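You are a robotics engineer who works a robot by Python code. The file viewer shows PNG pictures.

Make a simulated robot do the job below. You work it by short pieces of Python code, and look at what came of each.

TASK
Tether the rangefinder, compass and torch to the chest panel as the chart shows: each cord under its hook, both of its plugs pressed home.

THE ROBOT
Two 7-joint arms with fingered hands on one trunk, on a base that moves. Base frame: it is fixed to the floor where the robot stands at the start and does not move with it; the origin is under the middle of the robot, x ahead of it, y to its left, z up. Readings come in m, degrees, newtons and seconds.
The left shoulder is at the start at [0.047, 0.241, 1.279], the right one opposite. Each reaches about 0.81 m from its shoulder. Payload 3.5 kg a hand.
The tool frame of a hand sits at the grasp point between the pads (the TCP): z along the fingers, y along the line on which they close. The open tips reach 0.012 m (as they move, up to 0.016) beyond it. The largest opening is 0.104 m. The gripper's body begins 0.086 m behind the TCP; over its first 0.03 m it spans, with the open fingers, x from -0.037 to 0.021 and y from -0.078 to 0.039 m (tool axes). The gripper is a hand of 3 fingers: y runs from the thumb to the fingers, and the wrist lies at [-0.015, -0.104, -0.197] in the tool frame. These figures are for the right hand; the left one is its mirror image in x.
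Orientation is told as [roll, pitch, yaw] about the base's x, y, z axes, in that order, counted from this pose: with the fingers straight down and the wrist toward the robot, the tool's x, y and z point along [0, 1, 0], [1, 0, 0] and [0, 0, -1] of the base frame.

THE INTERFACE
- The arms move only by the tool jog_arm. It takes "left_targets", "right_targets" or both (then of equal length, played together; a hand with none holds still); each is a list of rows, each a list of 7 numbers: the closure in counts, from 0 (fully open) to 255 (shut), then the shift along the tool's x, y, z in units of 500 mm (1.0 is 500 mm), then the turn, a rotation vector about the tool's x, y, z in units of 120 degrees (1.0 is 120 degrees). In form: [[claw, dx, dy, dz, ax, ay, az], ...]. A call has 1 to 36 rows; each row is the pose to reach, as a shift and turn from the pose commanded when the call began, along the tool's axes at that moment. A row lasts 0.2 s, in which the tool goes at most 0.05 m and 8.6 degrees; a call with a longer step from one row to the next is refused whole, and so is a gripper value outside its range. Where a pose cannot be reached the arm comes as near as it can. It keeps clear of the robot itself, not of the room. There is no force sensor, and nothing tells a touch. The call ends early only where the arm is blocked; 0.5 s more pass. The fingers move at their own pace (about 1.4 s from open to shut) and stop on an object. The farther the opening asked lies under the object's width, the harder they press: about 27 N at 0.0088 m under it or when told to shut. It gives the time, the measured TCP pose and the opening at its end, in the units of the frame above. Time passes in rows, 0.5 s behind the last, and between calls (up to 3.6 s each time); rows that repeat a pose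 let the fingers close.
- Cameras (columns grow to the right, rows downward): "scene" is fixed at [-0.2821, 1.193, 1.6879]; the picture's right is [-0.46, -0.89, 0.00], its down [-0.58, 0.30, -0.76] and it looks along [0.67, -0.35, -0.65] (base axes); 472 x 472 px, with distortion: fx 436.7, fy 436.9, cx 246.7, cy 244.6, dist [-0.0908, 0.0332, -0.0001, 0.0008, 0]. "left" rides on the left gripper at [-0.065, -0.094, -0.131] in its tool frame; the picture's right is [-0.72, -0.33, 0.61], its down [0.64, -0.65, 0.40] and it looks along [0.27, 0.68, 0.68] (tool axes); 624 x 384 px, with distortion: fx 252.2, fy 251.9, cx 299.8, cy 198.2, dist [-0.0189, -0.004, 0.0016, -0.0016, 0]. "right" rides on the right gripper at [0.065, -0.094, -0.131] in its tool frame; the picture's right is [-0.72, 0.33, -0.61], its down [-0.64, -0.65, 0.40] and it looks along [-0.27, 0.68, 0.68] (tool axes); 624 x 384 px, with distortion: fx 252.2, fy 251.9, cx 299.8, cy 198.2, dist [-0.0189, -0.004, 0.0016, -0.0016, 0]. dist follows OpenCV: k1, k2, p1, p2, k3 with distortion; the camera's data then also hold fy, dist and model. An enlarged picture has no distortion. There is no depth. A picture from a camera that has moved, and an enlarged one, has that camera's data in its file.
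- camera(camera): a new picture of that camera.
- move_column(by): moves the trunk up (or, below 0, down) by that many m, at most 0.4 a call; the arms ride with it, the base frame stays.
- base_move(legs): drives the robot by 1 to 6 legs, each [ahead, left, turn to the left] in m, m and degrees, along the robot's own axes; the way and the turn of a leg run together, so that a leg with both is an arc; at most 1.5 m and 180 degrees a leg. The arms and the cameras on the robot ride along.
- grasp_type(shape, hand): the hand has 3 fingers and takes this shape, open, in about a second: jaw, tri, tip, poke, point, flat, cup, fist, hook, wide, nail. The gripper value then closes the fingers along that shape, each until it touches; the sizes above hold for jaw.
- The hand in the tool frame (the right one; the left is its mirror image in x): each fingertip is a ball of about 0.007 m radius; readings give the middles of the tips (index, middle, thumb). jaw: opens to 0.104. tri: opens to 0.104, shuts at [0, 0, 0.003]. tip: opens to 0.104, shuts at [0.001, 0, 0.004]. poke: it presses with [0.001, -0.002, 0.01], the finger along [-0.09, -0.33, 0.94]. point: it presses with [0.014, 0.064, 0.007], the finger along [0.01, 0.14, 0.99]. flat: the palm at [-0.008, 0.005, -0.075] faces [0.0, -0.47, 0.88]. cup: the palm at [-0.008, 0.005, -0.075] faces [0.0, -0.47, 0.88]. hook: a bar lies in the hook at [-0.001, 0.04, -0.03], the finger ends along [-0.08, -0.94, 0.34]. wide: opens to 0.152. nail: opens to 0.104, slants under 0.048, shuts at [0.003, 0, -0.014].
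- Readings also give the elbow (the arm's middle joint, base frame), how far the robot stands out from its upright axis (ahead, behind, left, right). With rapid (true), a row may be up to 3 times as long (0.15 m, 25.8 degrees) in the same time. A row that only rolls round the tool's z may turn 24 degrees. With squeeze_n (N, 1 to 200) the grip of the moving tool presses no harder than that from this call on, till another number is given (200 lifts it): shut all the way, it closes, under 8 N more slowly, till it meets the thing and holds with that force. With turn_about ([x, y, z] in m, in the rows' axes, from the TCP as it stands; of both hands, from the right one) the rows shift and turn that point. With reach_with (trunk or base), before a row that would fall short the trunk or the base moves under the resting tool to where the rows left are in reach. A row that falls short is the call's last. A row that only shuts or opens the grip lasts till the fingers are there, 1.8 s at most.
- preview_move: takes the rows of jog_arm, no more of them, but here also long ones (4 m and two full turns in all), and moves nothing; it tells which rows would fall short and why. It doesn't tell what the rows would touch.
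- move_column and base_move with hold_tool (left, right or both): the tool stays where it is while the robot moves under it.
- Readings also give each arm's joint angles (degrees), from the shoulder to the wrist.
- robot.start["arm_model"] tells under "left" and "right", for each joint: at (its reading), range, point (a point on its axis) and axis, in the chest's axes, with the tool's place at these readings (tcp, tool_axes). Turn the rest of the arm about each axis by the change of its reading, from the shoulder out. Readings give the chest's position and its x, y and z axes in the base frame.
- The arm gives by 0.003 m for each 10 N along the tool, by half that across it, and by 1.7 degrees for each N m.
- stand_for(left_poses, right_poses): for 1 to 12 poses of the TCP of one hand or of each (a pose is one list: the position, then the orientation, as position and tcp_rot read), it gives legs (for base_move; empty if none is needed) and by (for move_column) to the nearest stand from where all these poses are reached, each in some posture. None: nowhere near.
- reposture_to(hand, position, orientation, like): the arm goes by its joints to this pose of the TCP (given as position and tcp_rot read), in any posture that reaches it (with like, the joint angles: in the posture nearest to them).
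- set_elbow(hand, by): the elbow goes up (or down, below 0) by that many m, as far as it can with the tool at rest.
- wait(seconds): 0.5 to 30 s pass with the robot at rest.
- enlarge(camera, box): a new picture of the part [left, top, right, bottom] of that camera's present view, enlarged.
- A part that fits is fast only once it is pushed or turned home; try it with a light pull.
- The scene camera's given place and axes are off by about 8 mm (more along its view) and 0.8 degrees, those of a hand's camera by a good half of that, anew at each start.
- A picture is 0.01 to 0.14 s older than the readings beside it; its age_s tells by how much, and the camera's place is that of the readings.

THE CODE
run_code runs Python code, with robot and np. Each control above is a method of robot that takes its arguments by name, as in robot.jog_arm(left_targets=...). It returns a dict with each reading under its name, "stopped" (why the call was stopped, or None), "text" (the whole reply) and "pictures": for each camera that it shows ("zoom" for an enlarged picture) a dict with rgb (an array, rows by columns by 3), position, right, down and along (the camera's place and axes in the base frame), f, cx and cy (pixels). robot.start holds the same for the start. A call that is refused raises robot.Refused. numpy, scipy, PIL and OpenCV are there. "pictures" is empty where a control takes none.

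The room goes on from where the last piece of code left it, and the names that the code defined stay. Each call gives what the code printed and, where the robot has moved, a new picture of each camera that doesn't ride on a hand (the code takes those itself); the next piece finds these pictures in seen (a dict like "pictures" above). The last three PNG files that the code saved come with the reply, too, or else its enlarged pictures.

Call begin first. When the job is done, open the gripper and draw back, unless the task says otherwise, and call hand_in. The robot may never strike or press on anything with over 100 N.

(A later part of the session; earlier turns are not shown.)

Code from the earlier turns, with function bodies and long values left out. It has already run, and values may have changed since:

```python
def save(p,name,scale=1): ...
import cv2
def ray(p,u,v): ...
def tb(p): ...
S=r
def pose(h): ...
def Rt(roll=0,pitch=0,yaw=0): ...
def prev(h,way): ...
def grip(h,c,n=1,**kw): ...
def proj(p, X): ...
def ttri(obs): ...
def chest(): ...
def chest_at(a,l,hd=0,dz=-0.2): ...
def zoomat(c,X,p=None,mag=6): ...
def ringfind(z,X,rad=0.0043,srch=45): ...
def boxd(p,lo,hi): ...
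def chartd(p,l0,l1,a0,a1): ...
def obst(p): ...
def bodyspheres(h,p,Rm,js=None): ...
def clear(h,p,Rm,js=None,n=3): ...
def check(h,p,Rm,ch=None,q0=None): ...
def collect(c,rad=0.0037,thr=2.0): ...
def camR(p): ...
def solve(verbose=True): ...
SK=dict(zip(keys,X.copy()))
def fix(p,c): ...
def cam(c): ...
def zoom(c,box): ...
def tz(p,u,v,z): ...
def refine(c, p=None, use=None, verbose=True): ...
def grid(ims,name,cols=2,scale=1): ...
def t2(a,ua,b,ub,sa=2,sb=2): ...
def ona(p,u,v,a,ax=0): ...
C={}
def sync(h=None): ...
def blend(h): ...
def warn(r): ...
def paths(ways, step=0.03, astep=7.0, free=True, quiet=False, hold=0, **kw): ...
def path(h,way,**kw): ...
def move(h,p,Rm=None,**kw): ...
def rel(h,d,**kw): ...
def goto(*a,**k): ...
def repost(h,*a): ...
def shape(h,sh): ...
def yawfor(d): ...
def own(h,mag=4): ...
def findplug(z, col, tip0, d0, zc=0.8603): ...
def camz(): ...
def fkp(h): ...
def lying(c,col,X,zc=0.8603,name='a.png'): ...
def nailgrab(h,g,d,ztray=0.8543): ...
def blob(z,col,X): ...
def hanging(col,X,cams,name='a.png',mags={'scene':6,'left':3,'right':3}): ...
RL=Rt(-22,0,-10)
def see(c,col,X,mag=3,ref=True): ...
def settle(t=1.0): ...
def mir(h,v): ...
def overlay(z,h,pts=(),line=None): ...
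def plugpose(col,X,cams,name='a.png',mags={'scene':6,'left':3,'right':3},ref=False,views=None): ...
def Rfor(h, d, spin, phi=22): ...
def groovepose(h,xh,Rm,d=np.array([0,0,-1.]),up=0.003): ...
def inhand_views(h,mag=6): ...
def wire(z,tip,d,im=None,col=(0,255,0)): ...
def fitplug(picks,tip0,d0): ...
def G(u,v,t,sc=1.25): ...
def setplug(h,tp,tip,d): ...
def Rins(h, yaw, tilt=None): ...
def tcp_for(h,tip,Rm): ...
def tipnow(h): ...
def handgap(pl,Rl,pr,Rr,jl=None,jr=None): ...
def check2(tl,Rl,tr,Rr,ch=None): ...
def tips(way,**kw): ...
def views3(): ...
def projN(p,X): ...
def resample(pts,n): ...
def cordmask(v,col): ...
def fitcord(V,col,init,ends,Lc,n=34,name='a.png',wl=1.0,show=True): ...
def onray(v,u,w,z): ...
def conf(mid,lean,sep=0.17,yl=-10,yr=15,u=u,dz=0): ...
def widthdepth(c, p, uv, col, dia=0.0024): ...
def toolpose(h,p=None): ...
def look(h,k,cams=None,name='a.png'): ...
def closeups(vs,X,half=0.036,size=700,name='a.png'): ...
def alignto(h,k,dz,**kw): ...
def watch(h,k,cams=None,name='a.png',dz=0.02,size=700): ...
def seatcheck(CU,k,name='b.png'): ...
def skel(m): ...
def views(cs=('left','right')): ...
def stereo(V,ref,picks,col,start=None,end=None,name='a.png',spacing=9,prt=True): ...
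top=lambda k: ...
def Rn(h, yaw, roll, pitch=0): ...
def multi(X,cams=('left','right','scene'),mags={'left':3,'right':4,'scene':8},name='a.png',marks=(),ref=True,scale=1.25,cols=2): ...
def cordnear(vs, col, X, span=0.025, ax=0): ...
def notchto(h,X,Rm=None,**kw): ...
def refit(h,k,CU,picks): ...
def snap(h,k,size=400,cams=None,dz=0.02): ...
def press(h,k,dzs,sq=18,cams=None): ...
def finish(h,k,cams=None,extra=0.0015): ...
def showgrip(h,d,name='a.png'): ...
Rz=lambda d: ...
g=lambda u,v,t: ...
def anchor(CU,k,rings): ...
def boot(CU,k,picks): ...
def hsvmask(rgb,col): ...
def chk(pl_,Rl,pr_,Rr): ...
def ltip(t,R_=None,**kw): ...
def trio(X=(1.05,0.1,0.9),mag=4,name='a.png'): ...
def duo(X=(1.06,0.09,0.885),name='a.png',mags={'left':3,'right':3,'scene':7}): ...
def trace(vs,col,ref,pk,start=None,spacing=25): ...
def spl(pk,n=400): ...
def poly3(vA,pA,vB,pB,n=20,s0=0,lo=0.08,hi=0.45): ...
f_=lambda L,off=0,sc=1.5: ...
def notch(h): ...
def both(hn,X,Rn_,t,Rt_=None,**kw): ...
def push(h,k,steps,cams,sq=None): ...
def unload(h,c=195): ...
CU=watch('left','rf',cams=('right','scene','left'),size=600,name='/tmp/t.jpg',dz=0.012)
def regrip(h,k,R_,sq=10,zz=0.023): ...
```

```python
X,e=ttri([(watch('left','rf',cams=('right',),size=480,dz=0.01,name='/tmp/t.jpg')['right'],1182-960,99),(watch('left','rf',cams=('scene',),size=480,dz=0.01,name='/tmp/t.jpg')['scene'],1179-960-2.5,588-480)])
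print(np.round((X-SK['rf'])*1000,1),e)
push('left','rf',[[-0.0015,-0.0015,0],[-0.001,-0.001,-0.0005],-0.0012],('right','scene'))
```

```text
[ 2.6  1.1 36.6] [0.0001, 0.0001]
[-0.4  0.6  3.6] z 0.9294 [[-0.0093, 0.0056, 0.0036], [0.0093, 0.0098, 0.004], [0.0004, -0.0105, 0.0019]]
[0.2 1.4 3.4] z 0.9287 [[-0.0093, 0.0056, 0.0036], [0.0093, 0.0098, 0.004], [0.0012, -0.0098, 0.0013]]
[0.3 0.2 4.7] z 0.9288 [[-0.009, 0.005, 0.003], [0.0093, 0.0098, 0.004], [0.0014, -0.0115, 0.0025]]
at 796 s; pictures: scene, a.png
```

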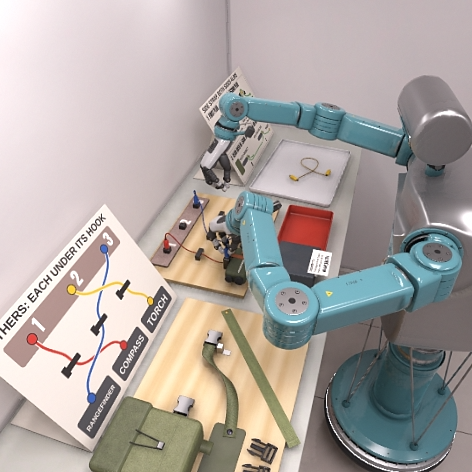

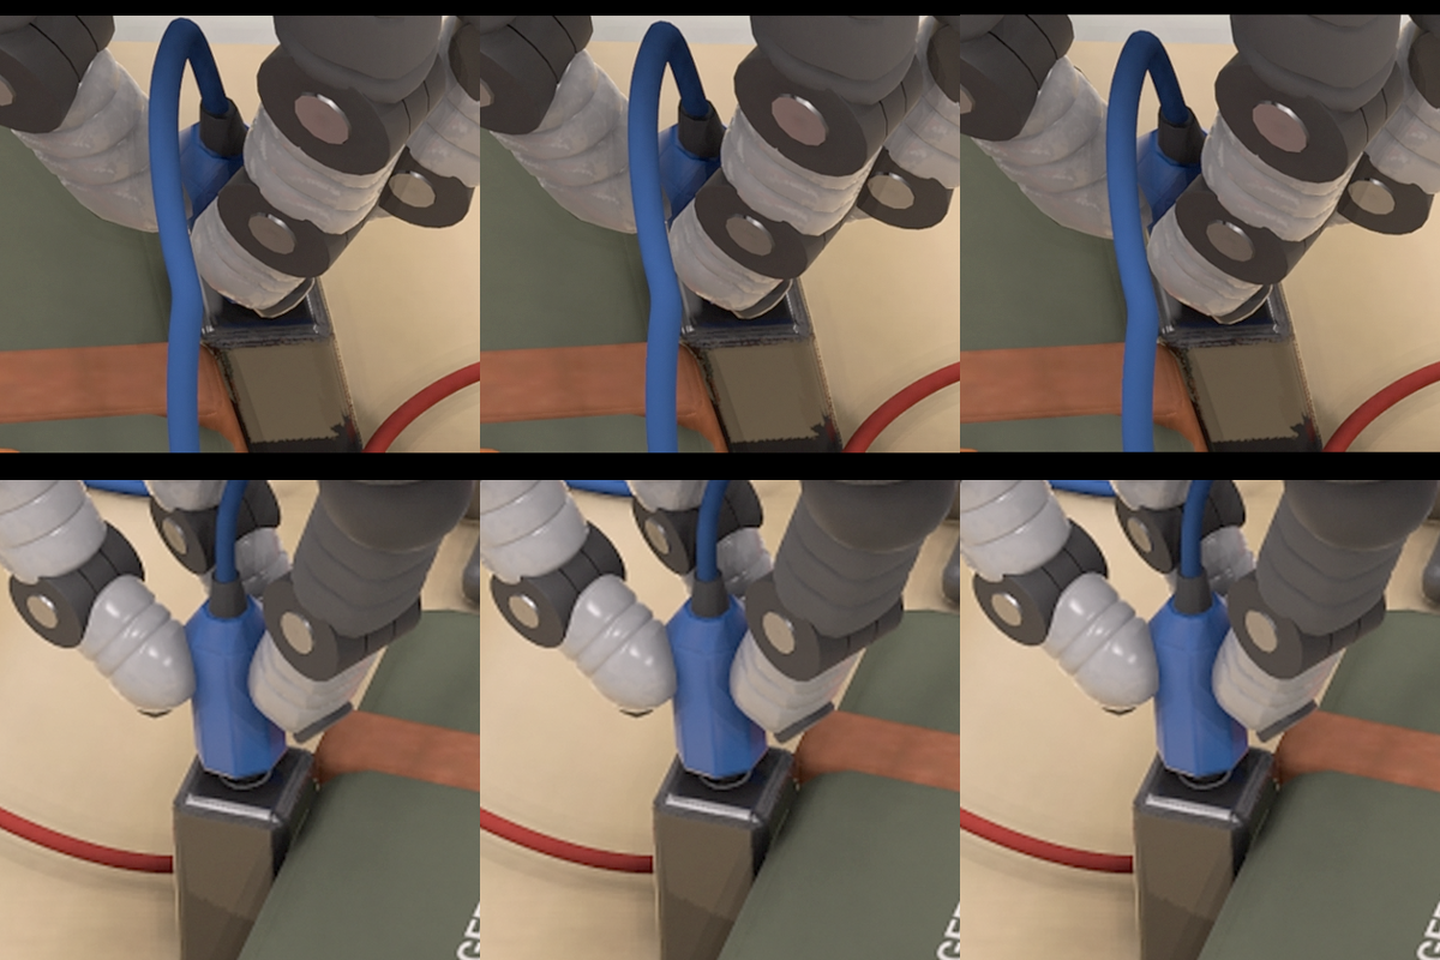

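```python
def lean(h,k,picks,size=480,dz=0.01):
    ob=[(watch(h,k,cams=(c,),size=size,dz=dz,name='/tmp/t.jpg')[c],*uv) for c,uv in picks.items()]
    X,e=ttri(ob);print('boot',np.round((X-SK[k])*1000,1),e)
lean('left','rf',{'right':(1179-960,116),'scene':(1193-960-2.5,577-480)})
push('left','rf',[[-0.0005,0.001,-0.001],[0,0.0005,-0.001],-0.001],('right','scene'),12)
```

```text
boot [ 1.5 -1.7 36.6] [0.0003, 0.0003]
[ 0.4 -0.5  5.3] z 0.9284 [[-0.009, 0.005, 0.003], [0.0088, 0.0109, 0.0032], [0.001, -0.0104, 0.0032]]
[ 0.1 -0.6  6.5] z 0.9286 [[-0.009, 0.005, 0.003], [0.0088, 0.0109, 0.0032], [0.001, -0.0104, 0.0032]]
[ 0. -0.  4.] z 0.9251 [[-0.009, 0.005, 0.003], [0.0088, 0.0109, 0.0032], [0.001, -0.0104, 0.0032]]
at 799 s; pictures: scene, a.png
```

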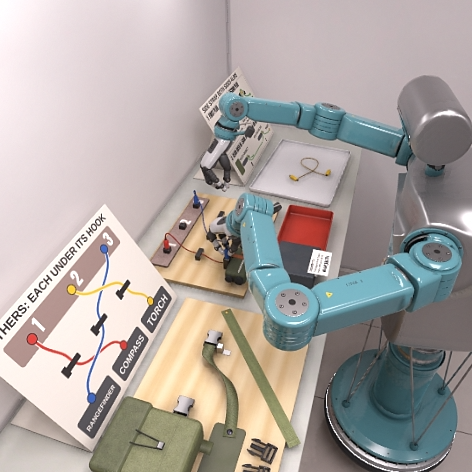

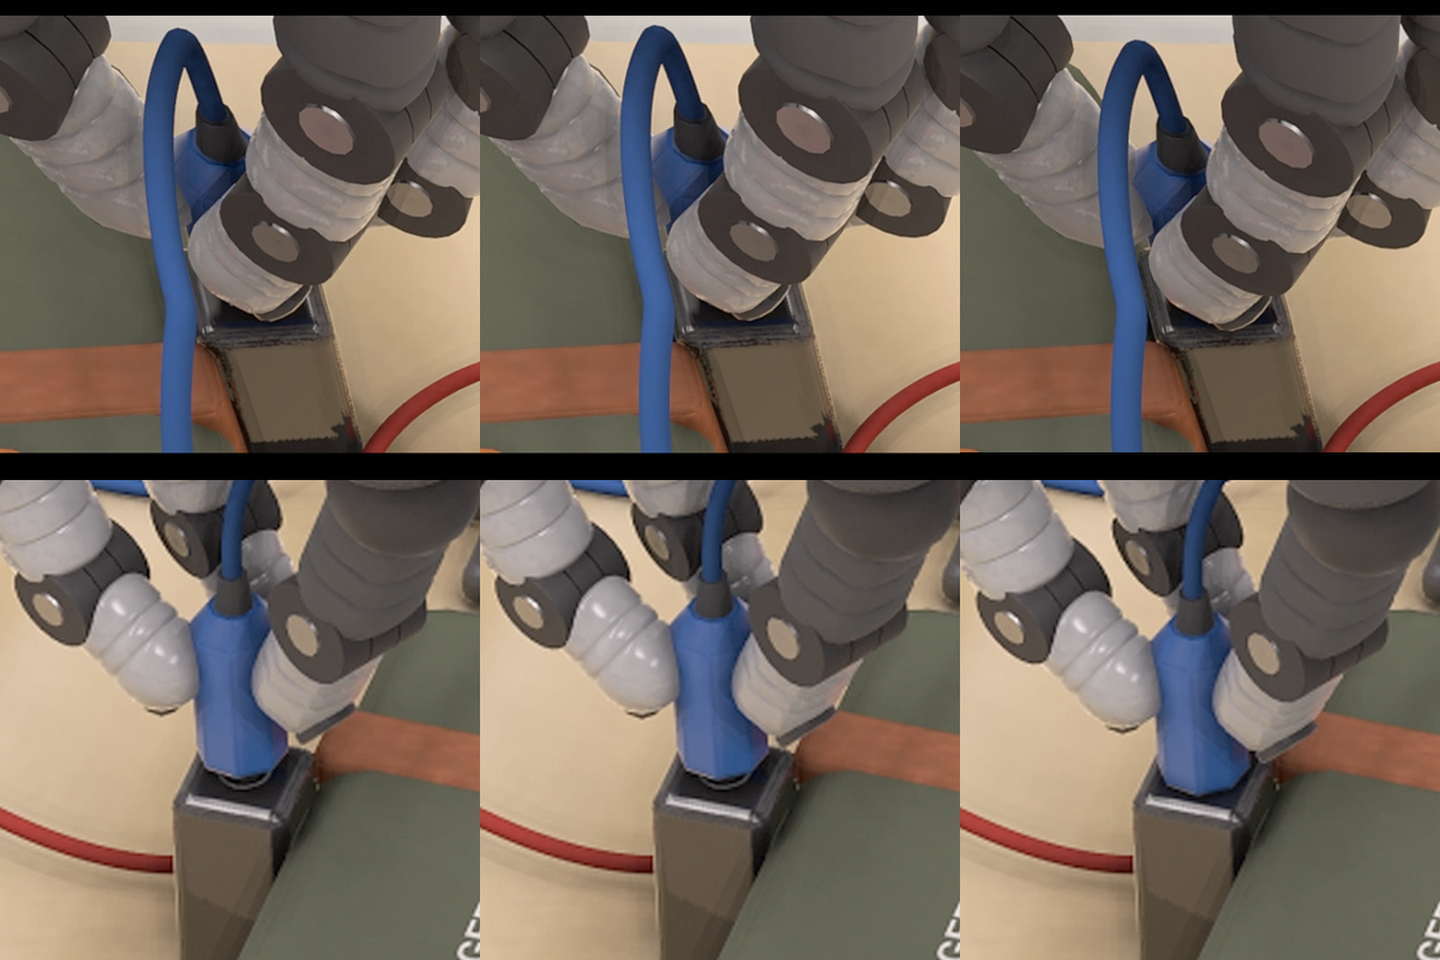

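```python
finish('left','rf',cams=('right','scene','left'),extra=0.0015)
```

```text
give [ 0.1 -0.9  5.1]
pull give [-0.6 -0.  -2. ]
left gap 0.0258 [[-0.0092, 0.02, 0.0041], [0.0096, 0.0202, 0.004], [-0.0003, -0.0217, 0.0031]]
at 805 s; pictures: scene, a.png
```

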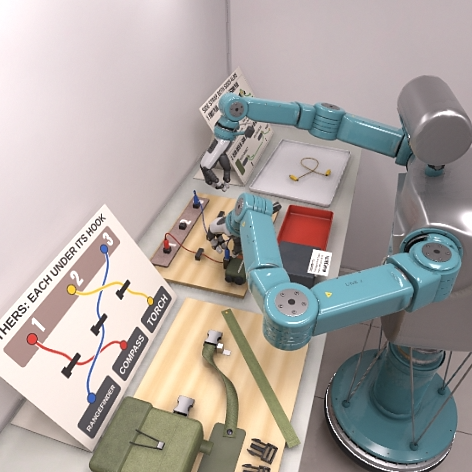

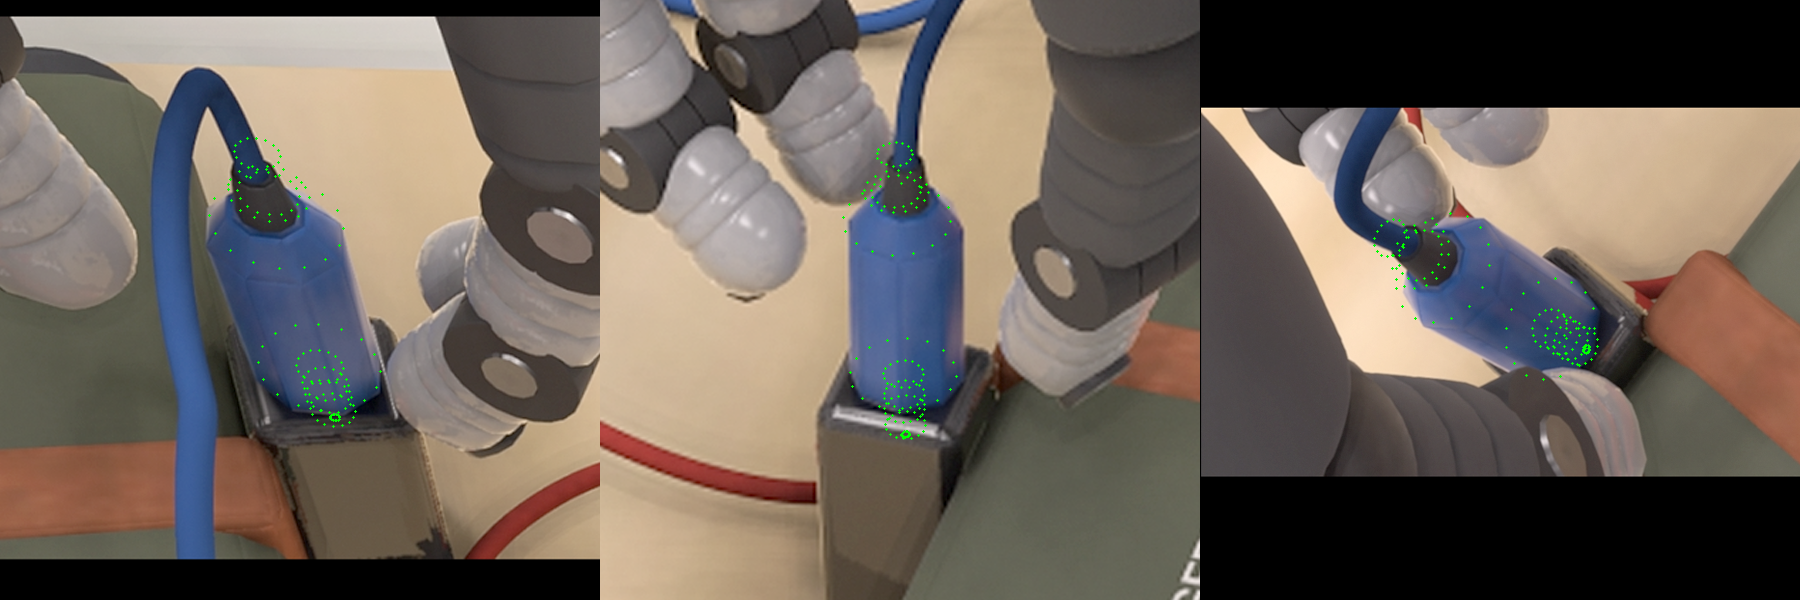

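```python
rel('left',[0,0.005,0.03],step=0.01);rel('left',[0,0.02,0.04],step=0.01)
paths({'left':[([0.93,0.36,1.08],Rt(-10,0,-10))],'right':[([0.99,-0.03,1.05],Rt(10,10,15))]},step=0.025)
settle(0.7)
V=views();zs=zoomat('scene',np.array([1.04,0.11,0.89]),None,3.8)
grid([V['right']['rgb'],zs['rgb']],'a.png',2,1.6)
```

```text
left at [0.9655 0.2292 0.954 ] err [ 0.8  0.2 -1.7] deg 0.2 gap 0.0261 q [103.6, 44.3, -80.6, 109.0, 69.7, -70.6, 50.1]
left at [0.9648 0.2489 0.9955] err [-0.1 -0.2  0.2] deg 0.17 gap 0.0261 q [107.1, 46.3, -77.3, 107.6, 75.5, -74.1, 45.7]
left at [0.9298 0.3598 1.0821] err [-0.2 -0.2  2.1] deg 0.49 gap 0.0261 q [113.8, 63.0, -69.0, 109.2, 88.3, -82.8, 41.9]
right at [ 0.9906 -0.0302  1.0501] err [ 0.6 -0.2  0.1] deg 0.1 gap 0.0 q [114.0, 33.5, -76.6, 83.4, 88.3, -83.3, 39.4]
at 810 s; pictures: scene, a.png
```

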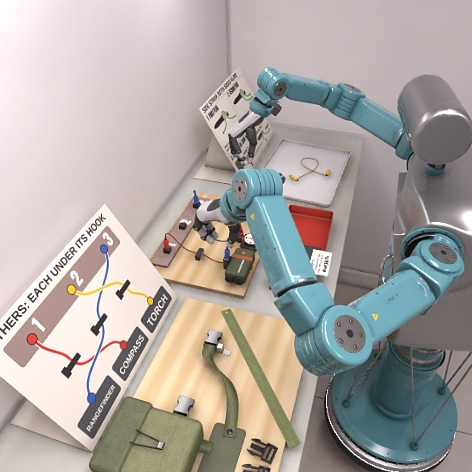

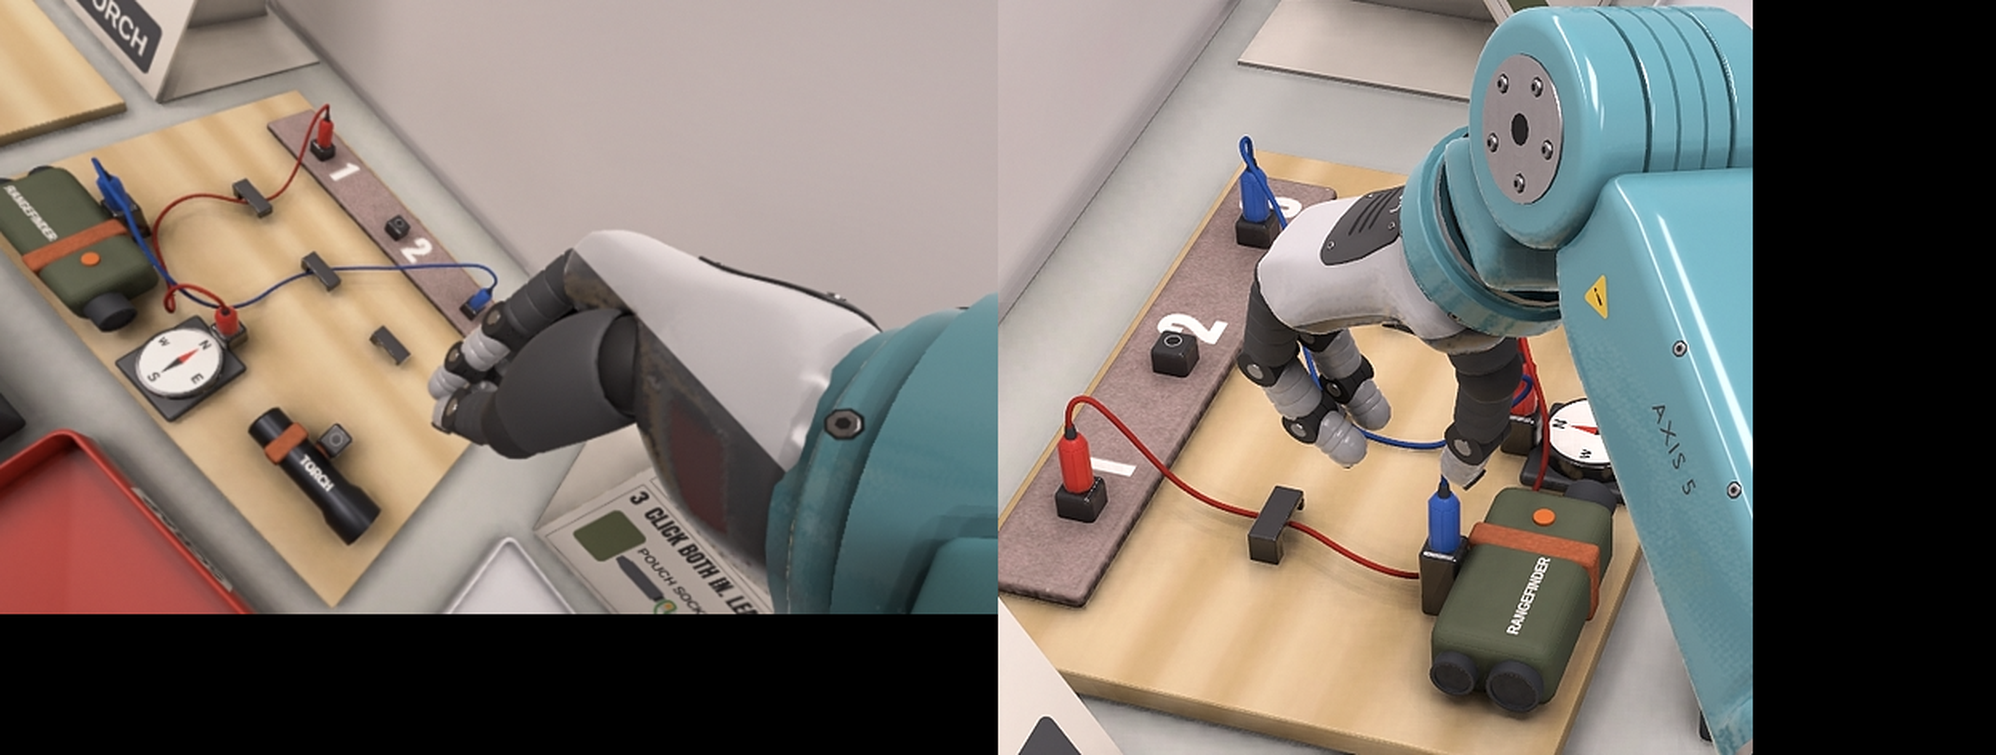

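```python
goto(0.325,0.11)
shape('right','nail');grip('right',202,squeeze_n=5)
Rg=Rt(0,0,-15)
check('right',np.array([0.80,-0.37,0.97]),Rg)
path('right',[([0.87,-0.2,1.03],Rt(5,0,0)),([0.80,-0.385,0.96],Rg)],step=0.03);settle(0.7)
p=cam('right');zs=zoomat('scene',np.array([0.85,-0.3,0.86]),None,5);grid([p['rgb'],zs['rgb']],'a.png',2,1.5)
```

```text
base [ 0.3242  0.1072 -1.1   ]
right gap 0.0233 [[0.0028, 0.0179, -0.0144], [-0.009, -0.0042, -0.047], [0.0027, -0.0193, -0.0154]]
right [ 0.8  -0.37  0.97] err 0.0 [107.  91. -81. 114.  73. -73.  39.] [(0.139, 'mid', 'table'), (0.152, 'thumb', 'table'), (0.173, 'knuck', 'table')]
right at [ 0.7999 -0.3842  0.9614] err [-0.1  0.8  1.4] deg 0.37 gap 0.0226 q [99.6, 92.5, -75.9, 112.4, 73.1, -69.4, 36.5]
at 818 s; pictures: scene, a.png
```

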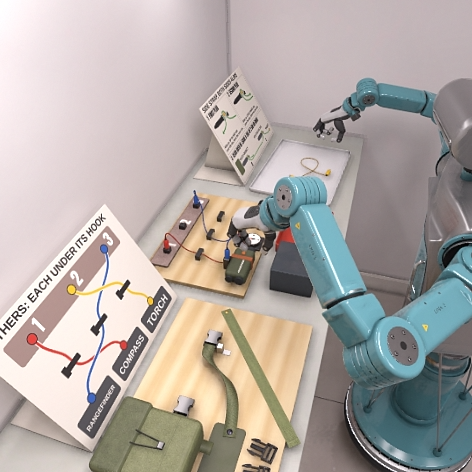

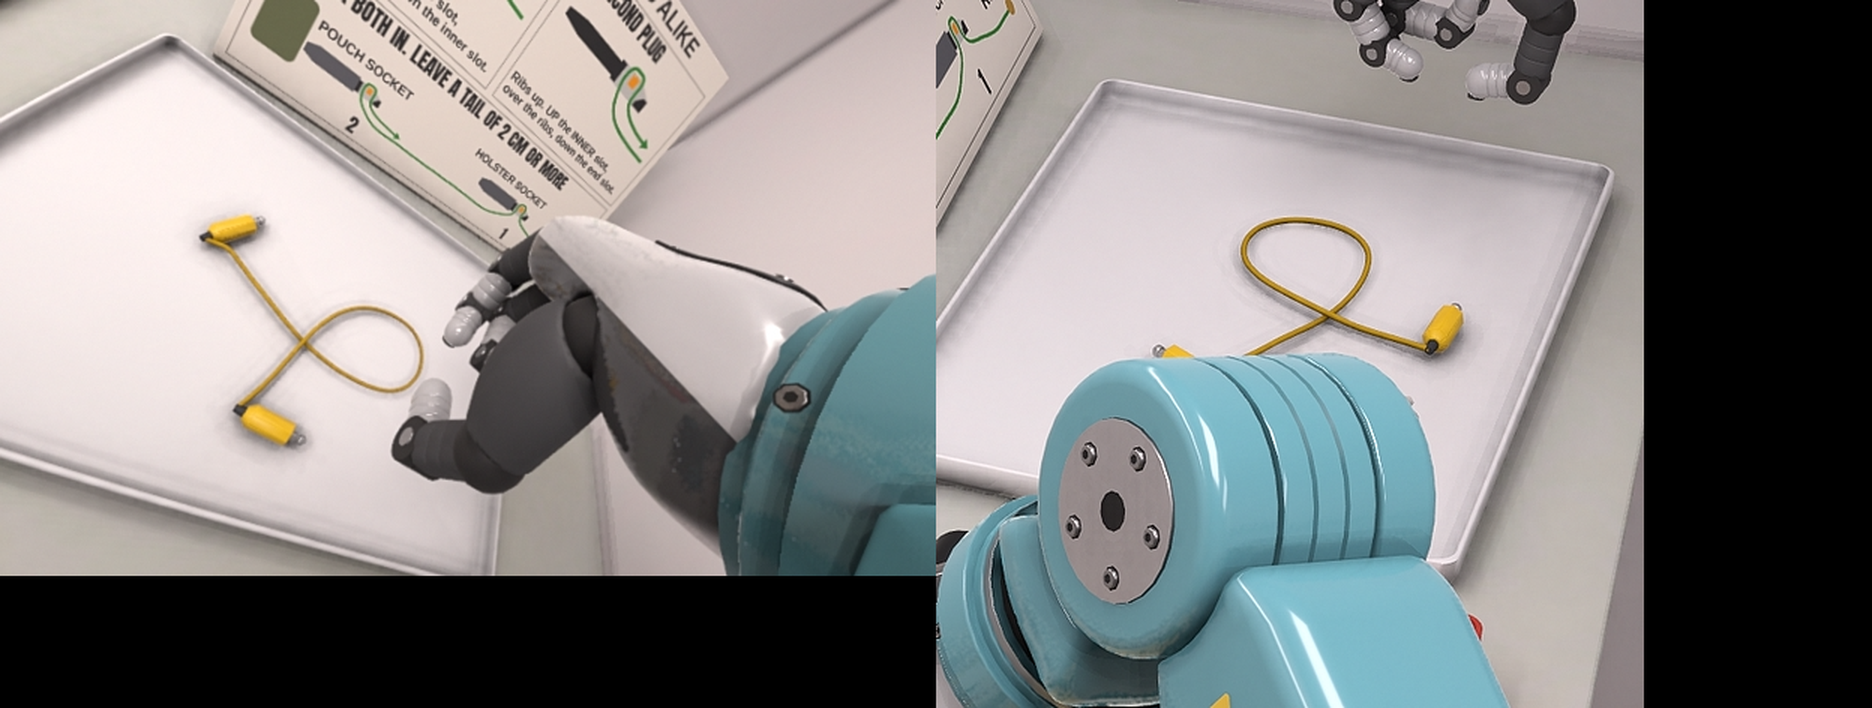

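```python
X=tz(p,268/1.5,425/1.5,0.8603);print(X)
g1,d1=lying('right','yellow',X)
```

```text
[ 0.7805 -0.3433  0.8603]
centre [ 0.781  -0.3434] pin dir [-0.1496 -0.9887] yaw 171.3933569344781 -8.606643065521899 size [0.013  0.0283]
at 818 s; pictures: a.png
```

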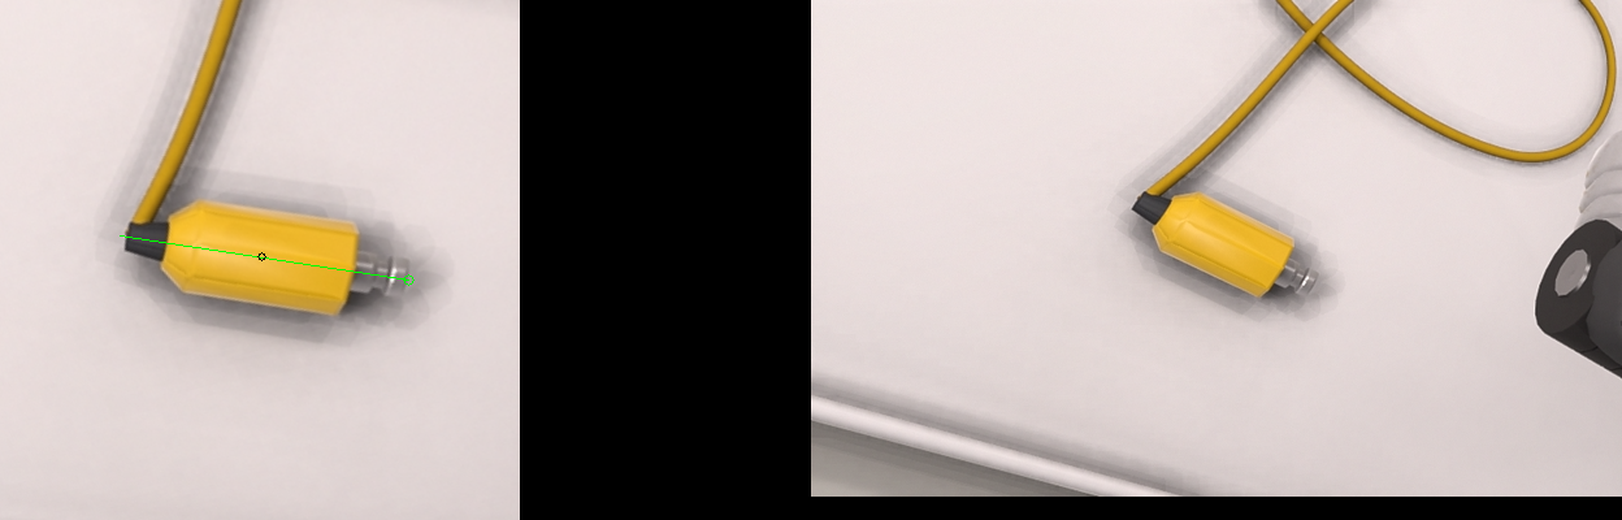

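```python
nailgrab('right',g1+0.001*d1,d1)
```

```text
right [ 0.781 -0.347  0.847] err 0.0 [ 89.  94. -88. 120.  59. -50.  45.] [(0.016, 'mid', 'table'), (0.029, 'thumb', 'table'), (0.05, 'knuck', 'table')]
right at [ 0.7812 -0.348   0.8475] err [-0.2 -0.7  0.5] deg 0.23 gap 0.0225 q [87.9, 94.9, -86.3, 120.2, 60.1, -50.4, 44.5]
right gap 0.0141 [[0.0027, 0.0136, -0.0144], [-0.009, -0.0042, -0.047], [0.0022, -0.0138, -0.0151]]
right at [ 0.7827 -0.3473  0.8689] err [ 1.2 -0.1 -2.1] deg 0.15 gap 0.0093 q [89.5, 95.5, -83.3, 120.9, 63.6, -53.9, 42.3]
0.0089
at 826 s; pictures: scene, a.png
```

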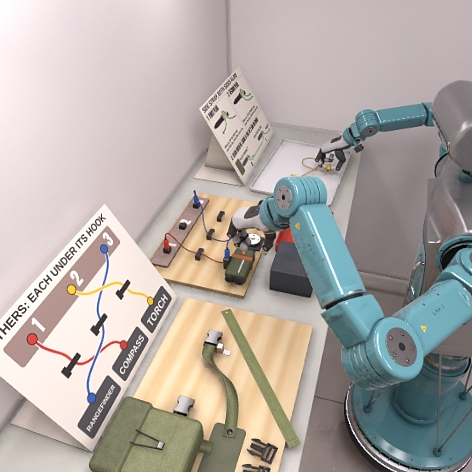

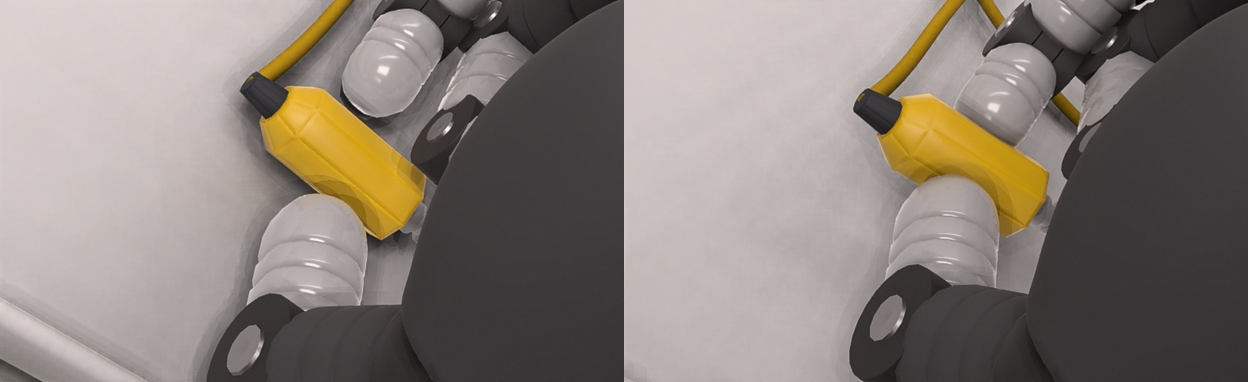

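```python
way=[([0.80,-0.345,0.95],Rt(0,0,-9)),([0.85,-0.32,1.10],Rt(0,-10,-5)),([0.88,-0.30,1.22],Rt(10,-25,-10))]
prev('right',way+[([0.88,-0.28,1.40],Rt(30,-45,-15))])
path('right',way,step=0.02);settle(1);print(S['right_finger_gap'])
zs=zoomat('scene',np.array([0.87,-0.3,1.05]),None,2.5);grid([zs['rgb'],own('right')],'a.png',2,1.4)
```

```text
every row is in reach
right fingertips at the last pose, as now bent (base frame): [[0.81, 0.437, 1.418], [0.799, 0.395, 1.432], [0.795, 0.428, 1.402]]
right at [ 0.8813 -0.3     1.2217] err [ 1.3 -0.   1.7] deg 0.32 gap 0.009 q [114.4, 68.1, -50.7, 98.4, 71.8, -83.2, 35.3]
0.009
at 833 s; pictures: scene, a.png
```

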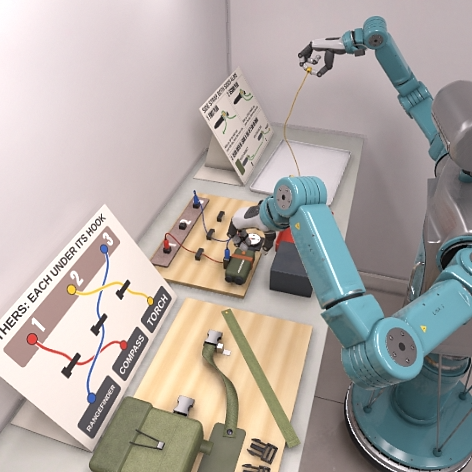

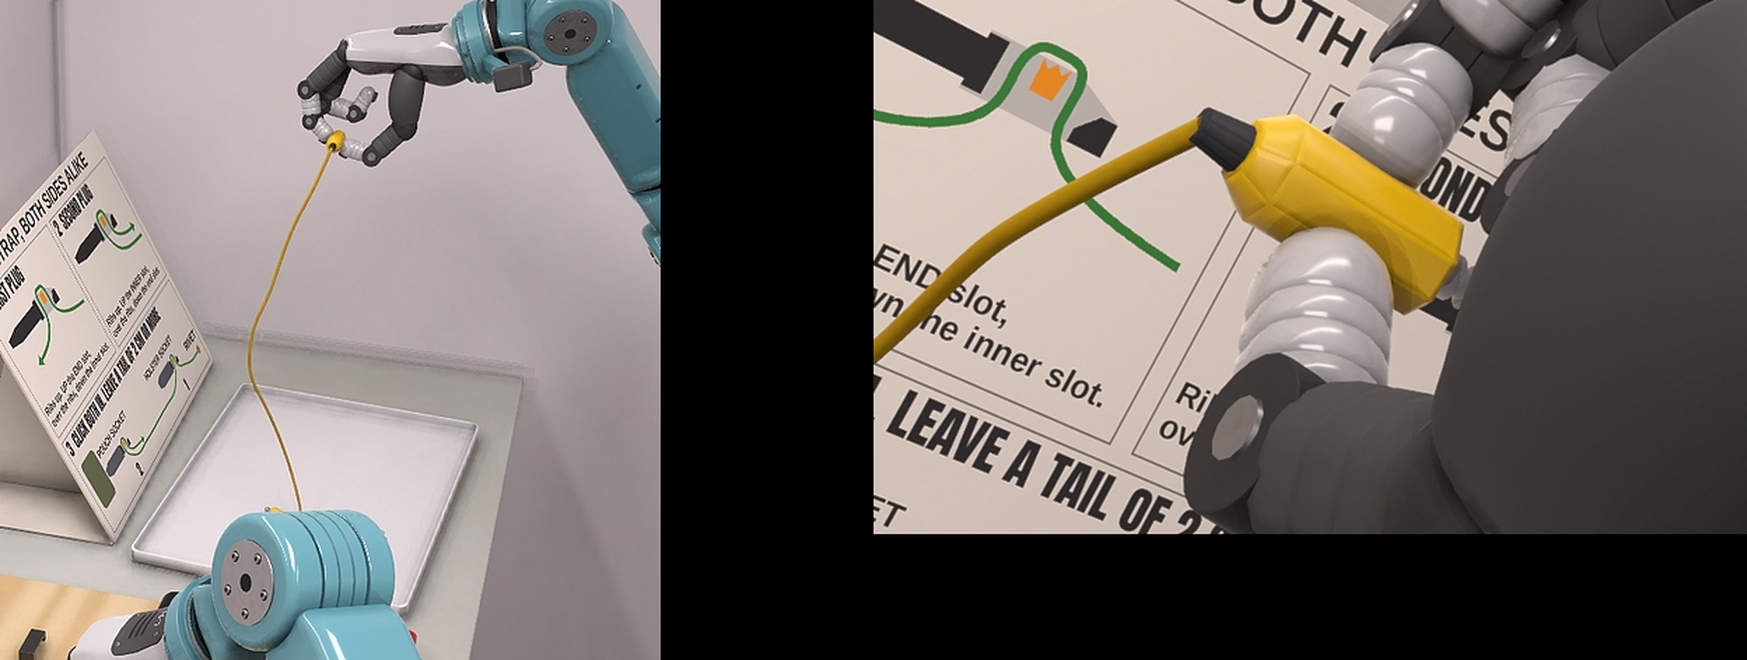

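```python
path('right',[([0.89,-0.29,1.32],Rt(10,-40,0)),([0.89,-0.27,1.40],Rt(0,-55,10))],step=0.015,astep=4);settle(2);print(S['right_finger_gap'])
zs=zoomat('scene',np.array([0.88,-0.27,1.15]),None,2.2);grid([zs['rgb'],own('right')],'a.png',2,1.4)
```

```text
right at [ 0.8886 -0.2694  1.3994] err [-1.4  0.6 -0.6] deg 0.27 gap 0.009 q [124.3, 60.9, -47.5, 88.5, 72.4, -63.0, 16.7]
0.0087
at 842 s; pictures: scene, a.png
```

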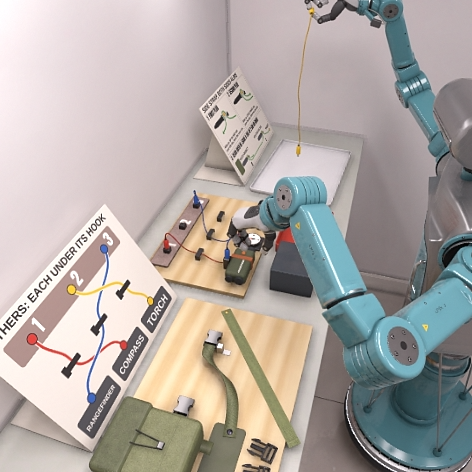

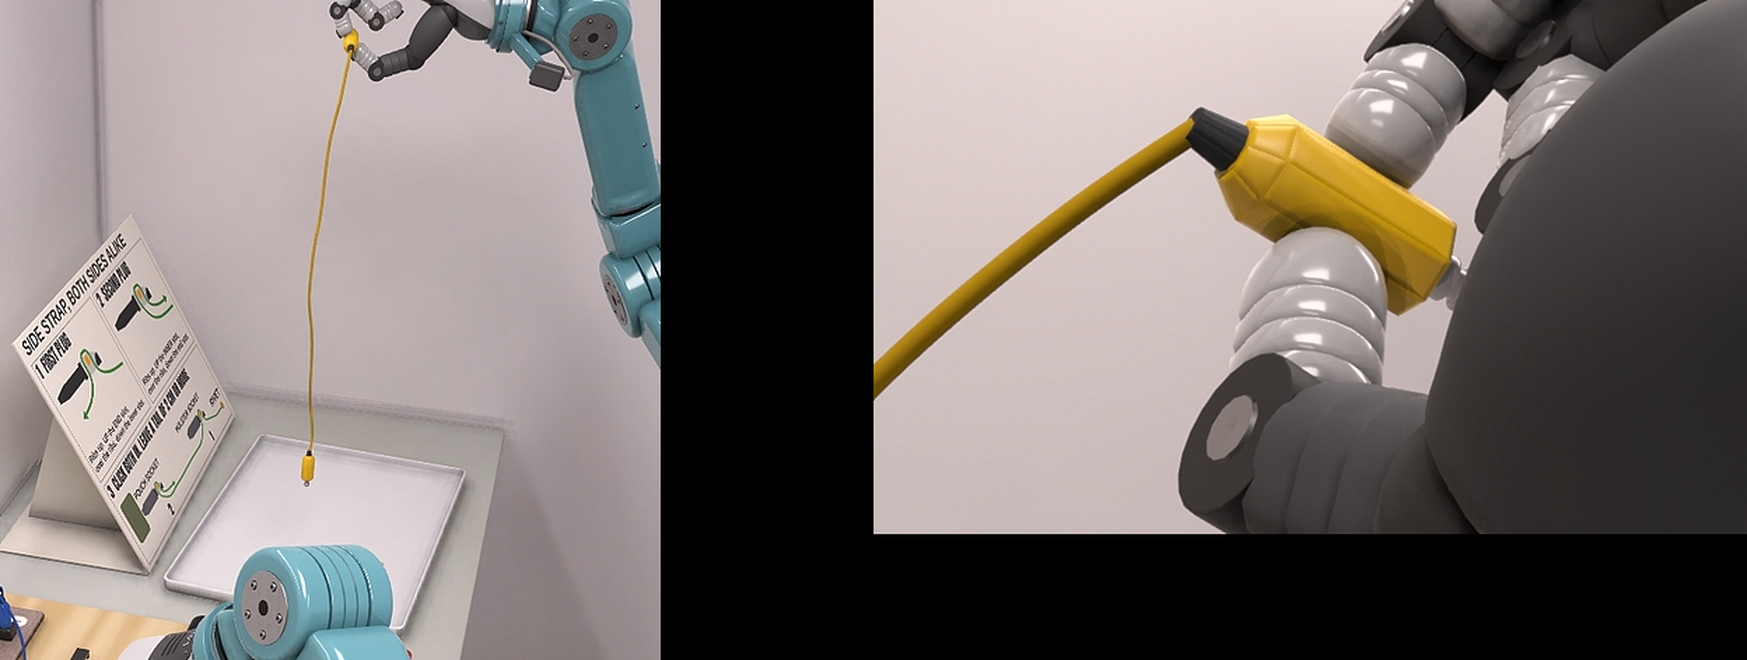

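```python
path('right',[([0.89,-0.25,1.45],Rt(0,-55,10)),([0.88,-0.01,1.45],Rt(0,-55,10))],step=0.012)
goto(0.38,0.11)
shape('left','tri');grip('left',170,squeeze_n=8)
print(pose('right')[0],S['right_finger_gap'])
move('left',[0.95,0.09,1.04],RL,step=0.025);settle(2)
pl=cam('left');ps=cam('scene');st=robot.start['pictures']['scene']['rgb']
grid([pl['rgb'],cv2.resize(st[130:220,250:350],None,fx=4.2,fy=4.2,interpolation=cv2.INTER_CUBIC)],'a.png',2,1.5)
```

```text
right at [ 0.8808 -0.0099  1.4499] err [ 0.8  0.1 -0.1] deg 0.2 gap 0.0086 q [137.5, 27.5, -57.1, 88.9, 49.3, -79.2, 46.8]
base [ 0.3785  0.114  -1.    ]
left gap 0.0348 [[-0.0093, 0.0242, 0.0041], [0.0095, 0.0241, 0.0038], [-0.0002, -0.0254, 0.0036]]
[ 0.9374 -0.0077  1.4503] 0.0086
left at [0.95   0.0893 1.0392] err [ 0.  -0.7 -0.8] deg 0.2 gap 0.0346 q [107.9, 24.3, -75.7, 97.4, 70.6, -72.7, 73.5]
at 857 s; pictures: scene, a.png
```

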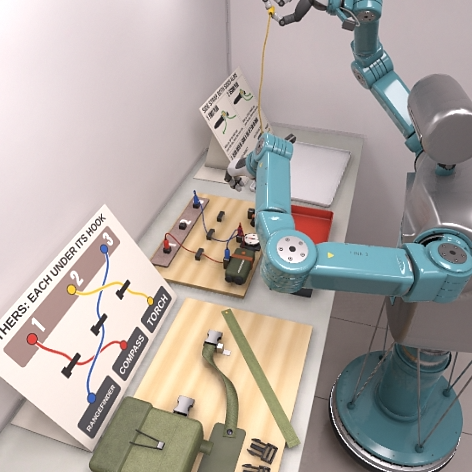

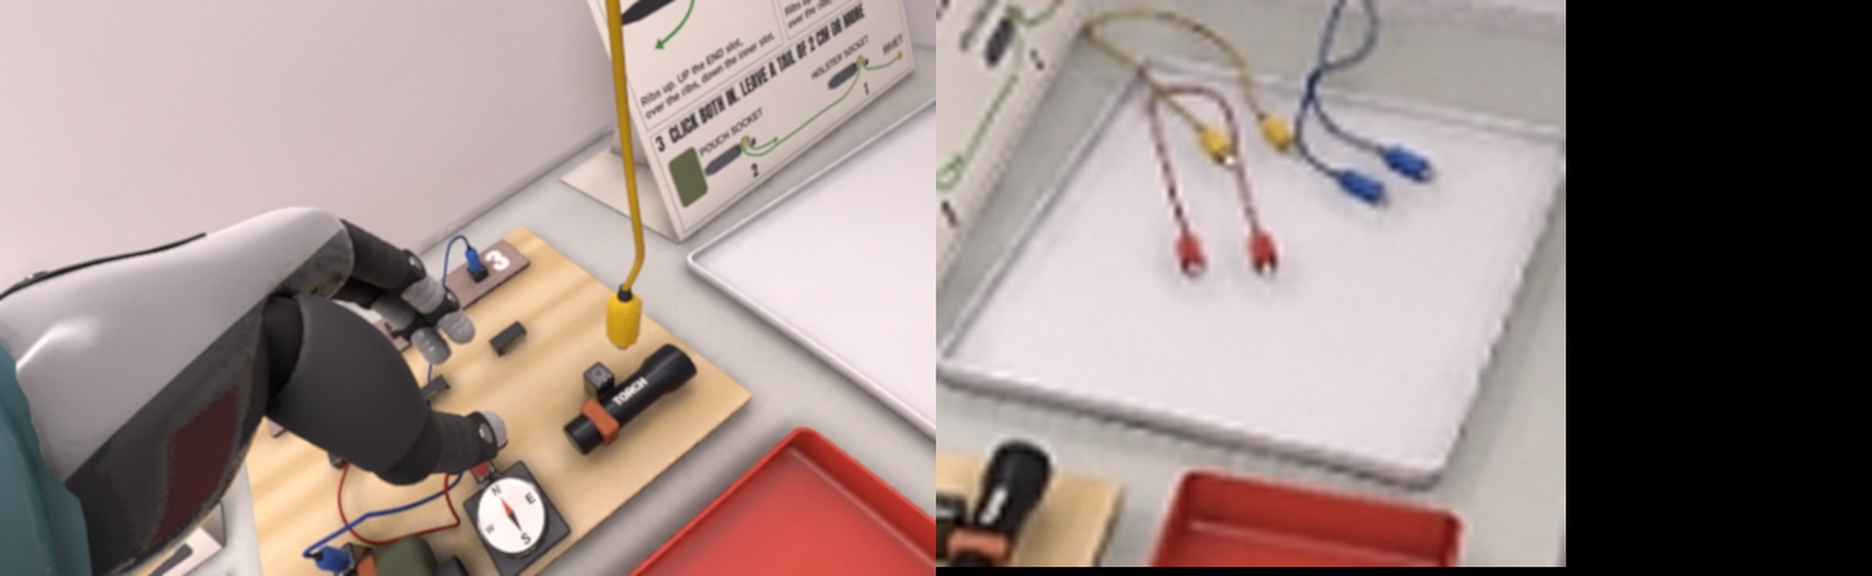

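```python
o,d=ray(pl,624/1.5,318/1.5);o=tb(o);d=tb(d);t=(1.03-o[2])/d[2];X0=o+t*d;print(X0)
settle(2)
v1=refine('left',cam('left'),verbose=False)(zoomat('left',X0,None,3))
move('left',[1.0,0.06,1.02],Rt(-22,0,-45),step=0.02);settle(2)
pl=cam('left');save(pl['rgb'],'b.png') if False else None
xh,dh=plugpose('yellow',X0,['left'],ref=True,views=[v1])
```

```text
[0.9319 0.0132 1.03  ]
left at [1.     0.061  1.0193] err [ 0.   1.  -0.7] deg 0.28 gap 0.0346 q [102.1, 9.7, -67.2, 57.1, 94.9, -70.2, 8.4]
plug body [0.9304 0.0183 1.0366] [0.0001, 0.0001] pin dir [ 0.0326 -0.025  -0.9992] sv [1.3083 0.537 ]
at 864 s; pictures: scene, a.png
```

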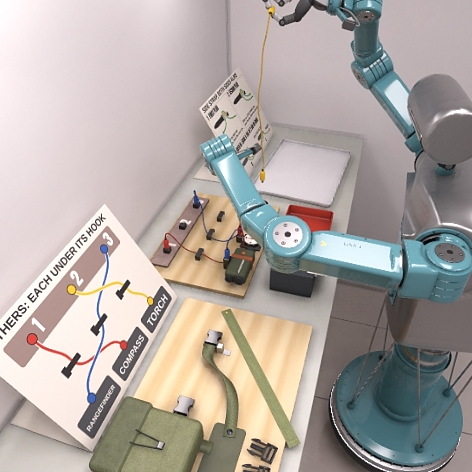

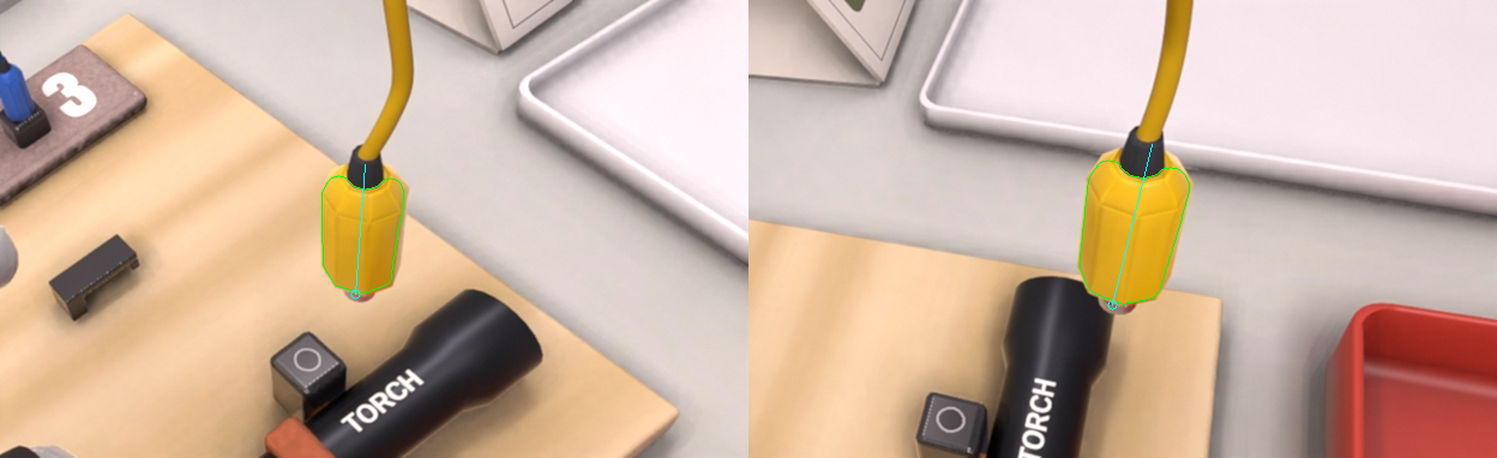

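```python
dh=np.array([0,0,-1.]);tp=groovepose('left',xh,RL,dh);pre=tp+np.array([0.007,0.04,0]);check('left',tp,RL)
path('left',[([0.98,0.085,1.035],Rt(-22,0,-25)),(pre,RL)],step=0.015);settle(1)
xh2,dh2=plugpose('yellow',xh,['left'],ref=True,views=[v1],name='b.png')
move('left',tp,RL,step=0.008);move('left',tp,RL);settle(1);showgrip('left',dh)
```

```text
left [0.93  0.02  1.043] err 0.0 [111.  13. -78.  93.  69. -73.  81.] [(0.154, 'mid', 'torch'), (0.16, 'thumb', 'box'), (0.17, 'mid', 'comp')]
left at [0.9363 0.0618 1.0441] err [-0.4  2.   1.3] deg 0.36 gap 0.0346 q [110.3, 20.5, -77.2, 97.4, 70.1, -73.2, 78.4]
plug body [0.9267 0.0225 1.045 ] [0.0001, 0.0001] pin dir [-0.0699  0.0817 -0.9942] sv [1.401  0.1932]
left at [0.9303 0.0197 1.0428] err [ 0.6 -0.  -0. ] deg 0.22 gap 0.0346 q [111.3, 13.5, -78.7, 93.3, 68.7, -73.3, 81.5]
left at [0.9299 0.0197 1.0433] err [ 0.2 -0.   0.5] deg 0.22 gap 0.0346 q [111.4, 13.5, -78.6, 93.3, 68.7, -73.3, 81.5]
at 869 s; pictures: scene, b.png, a.png
```

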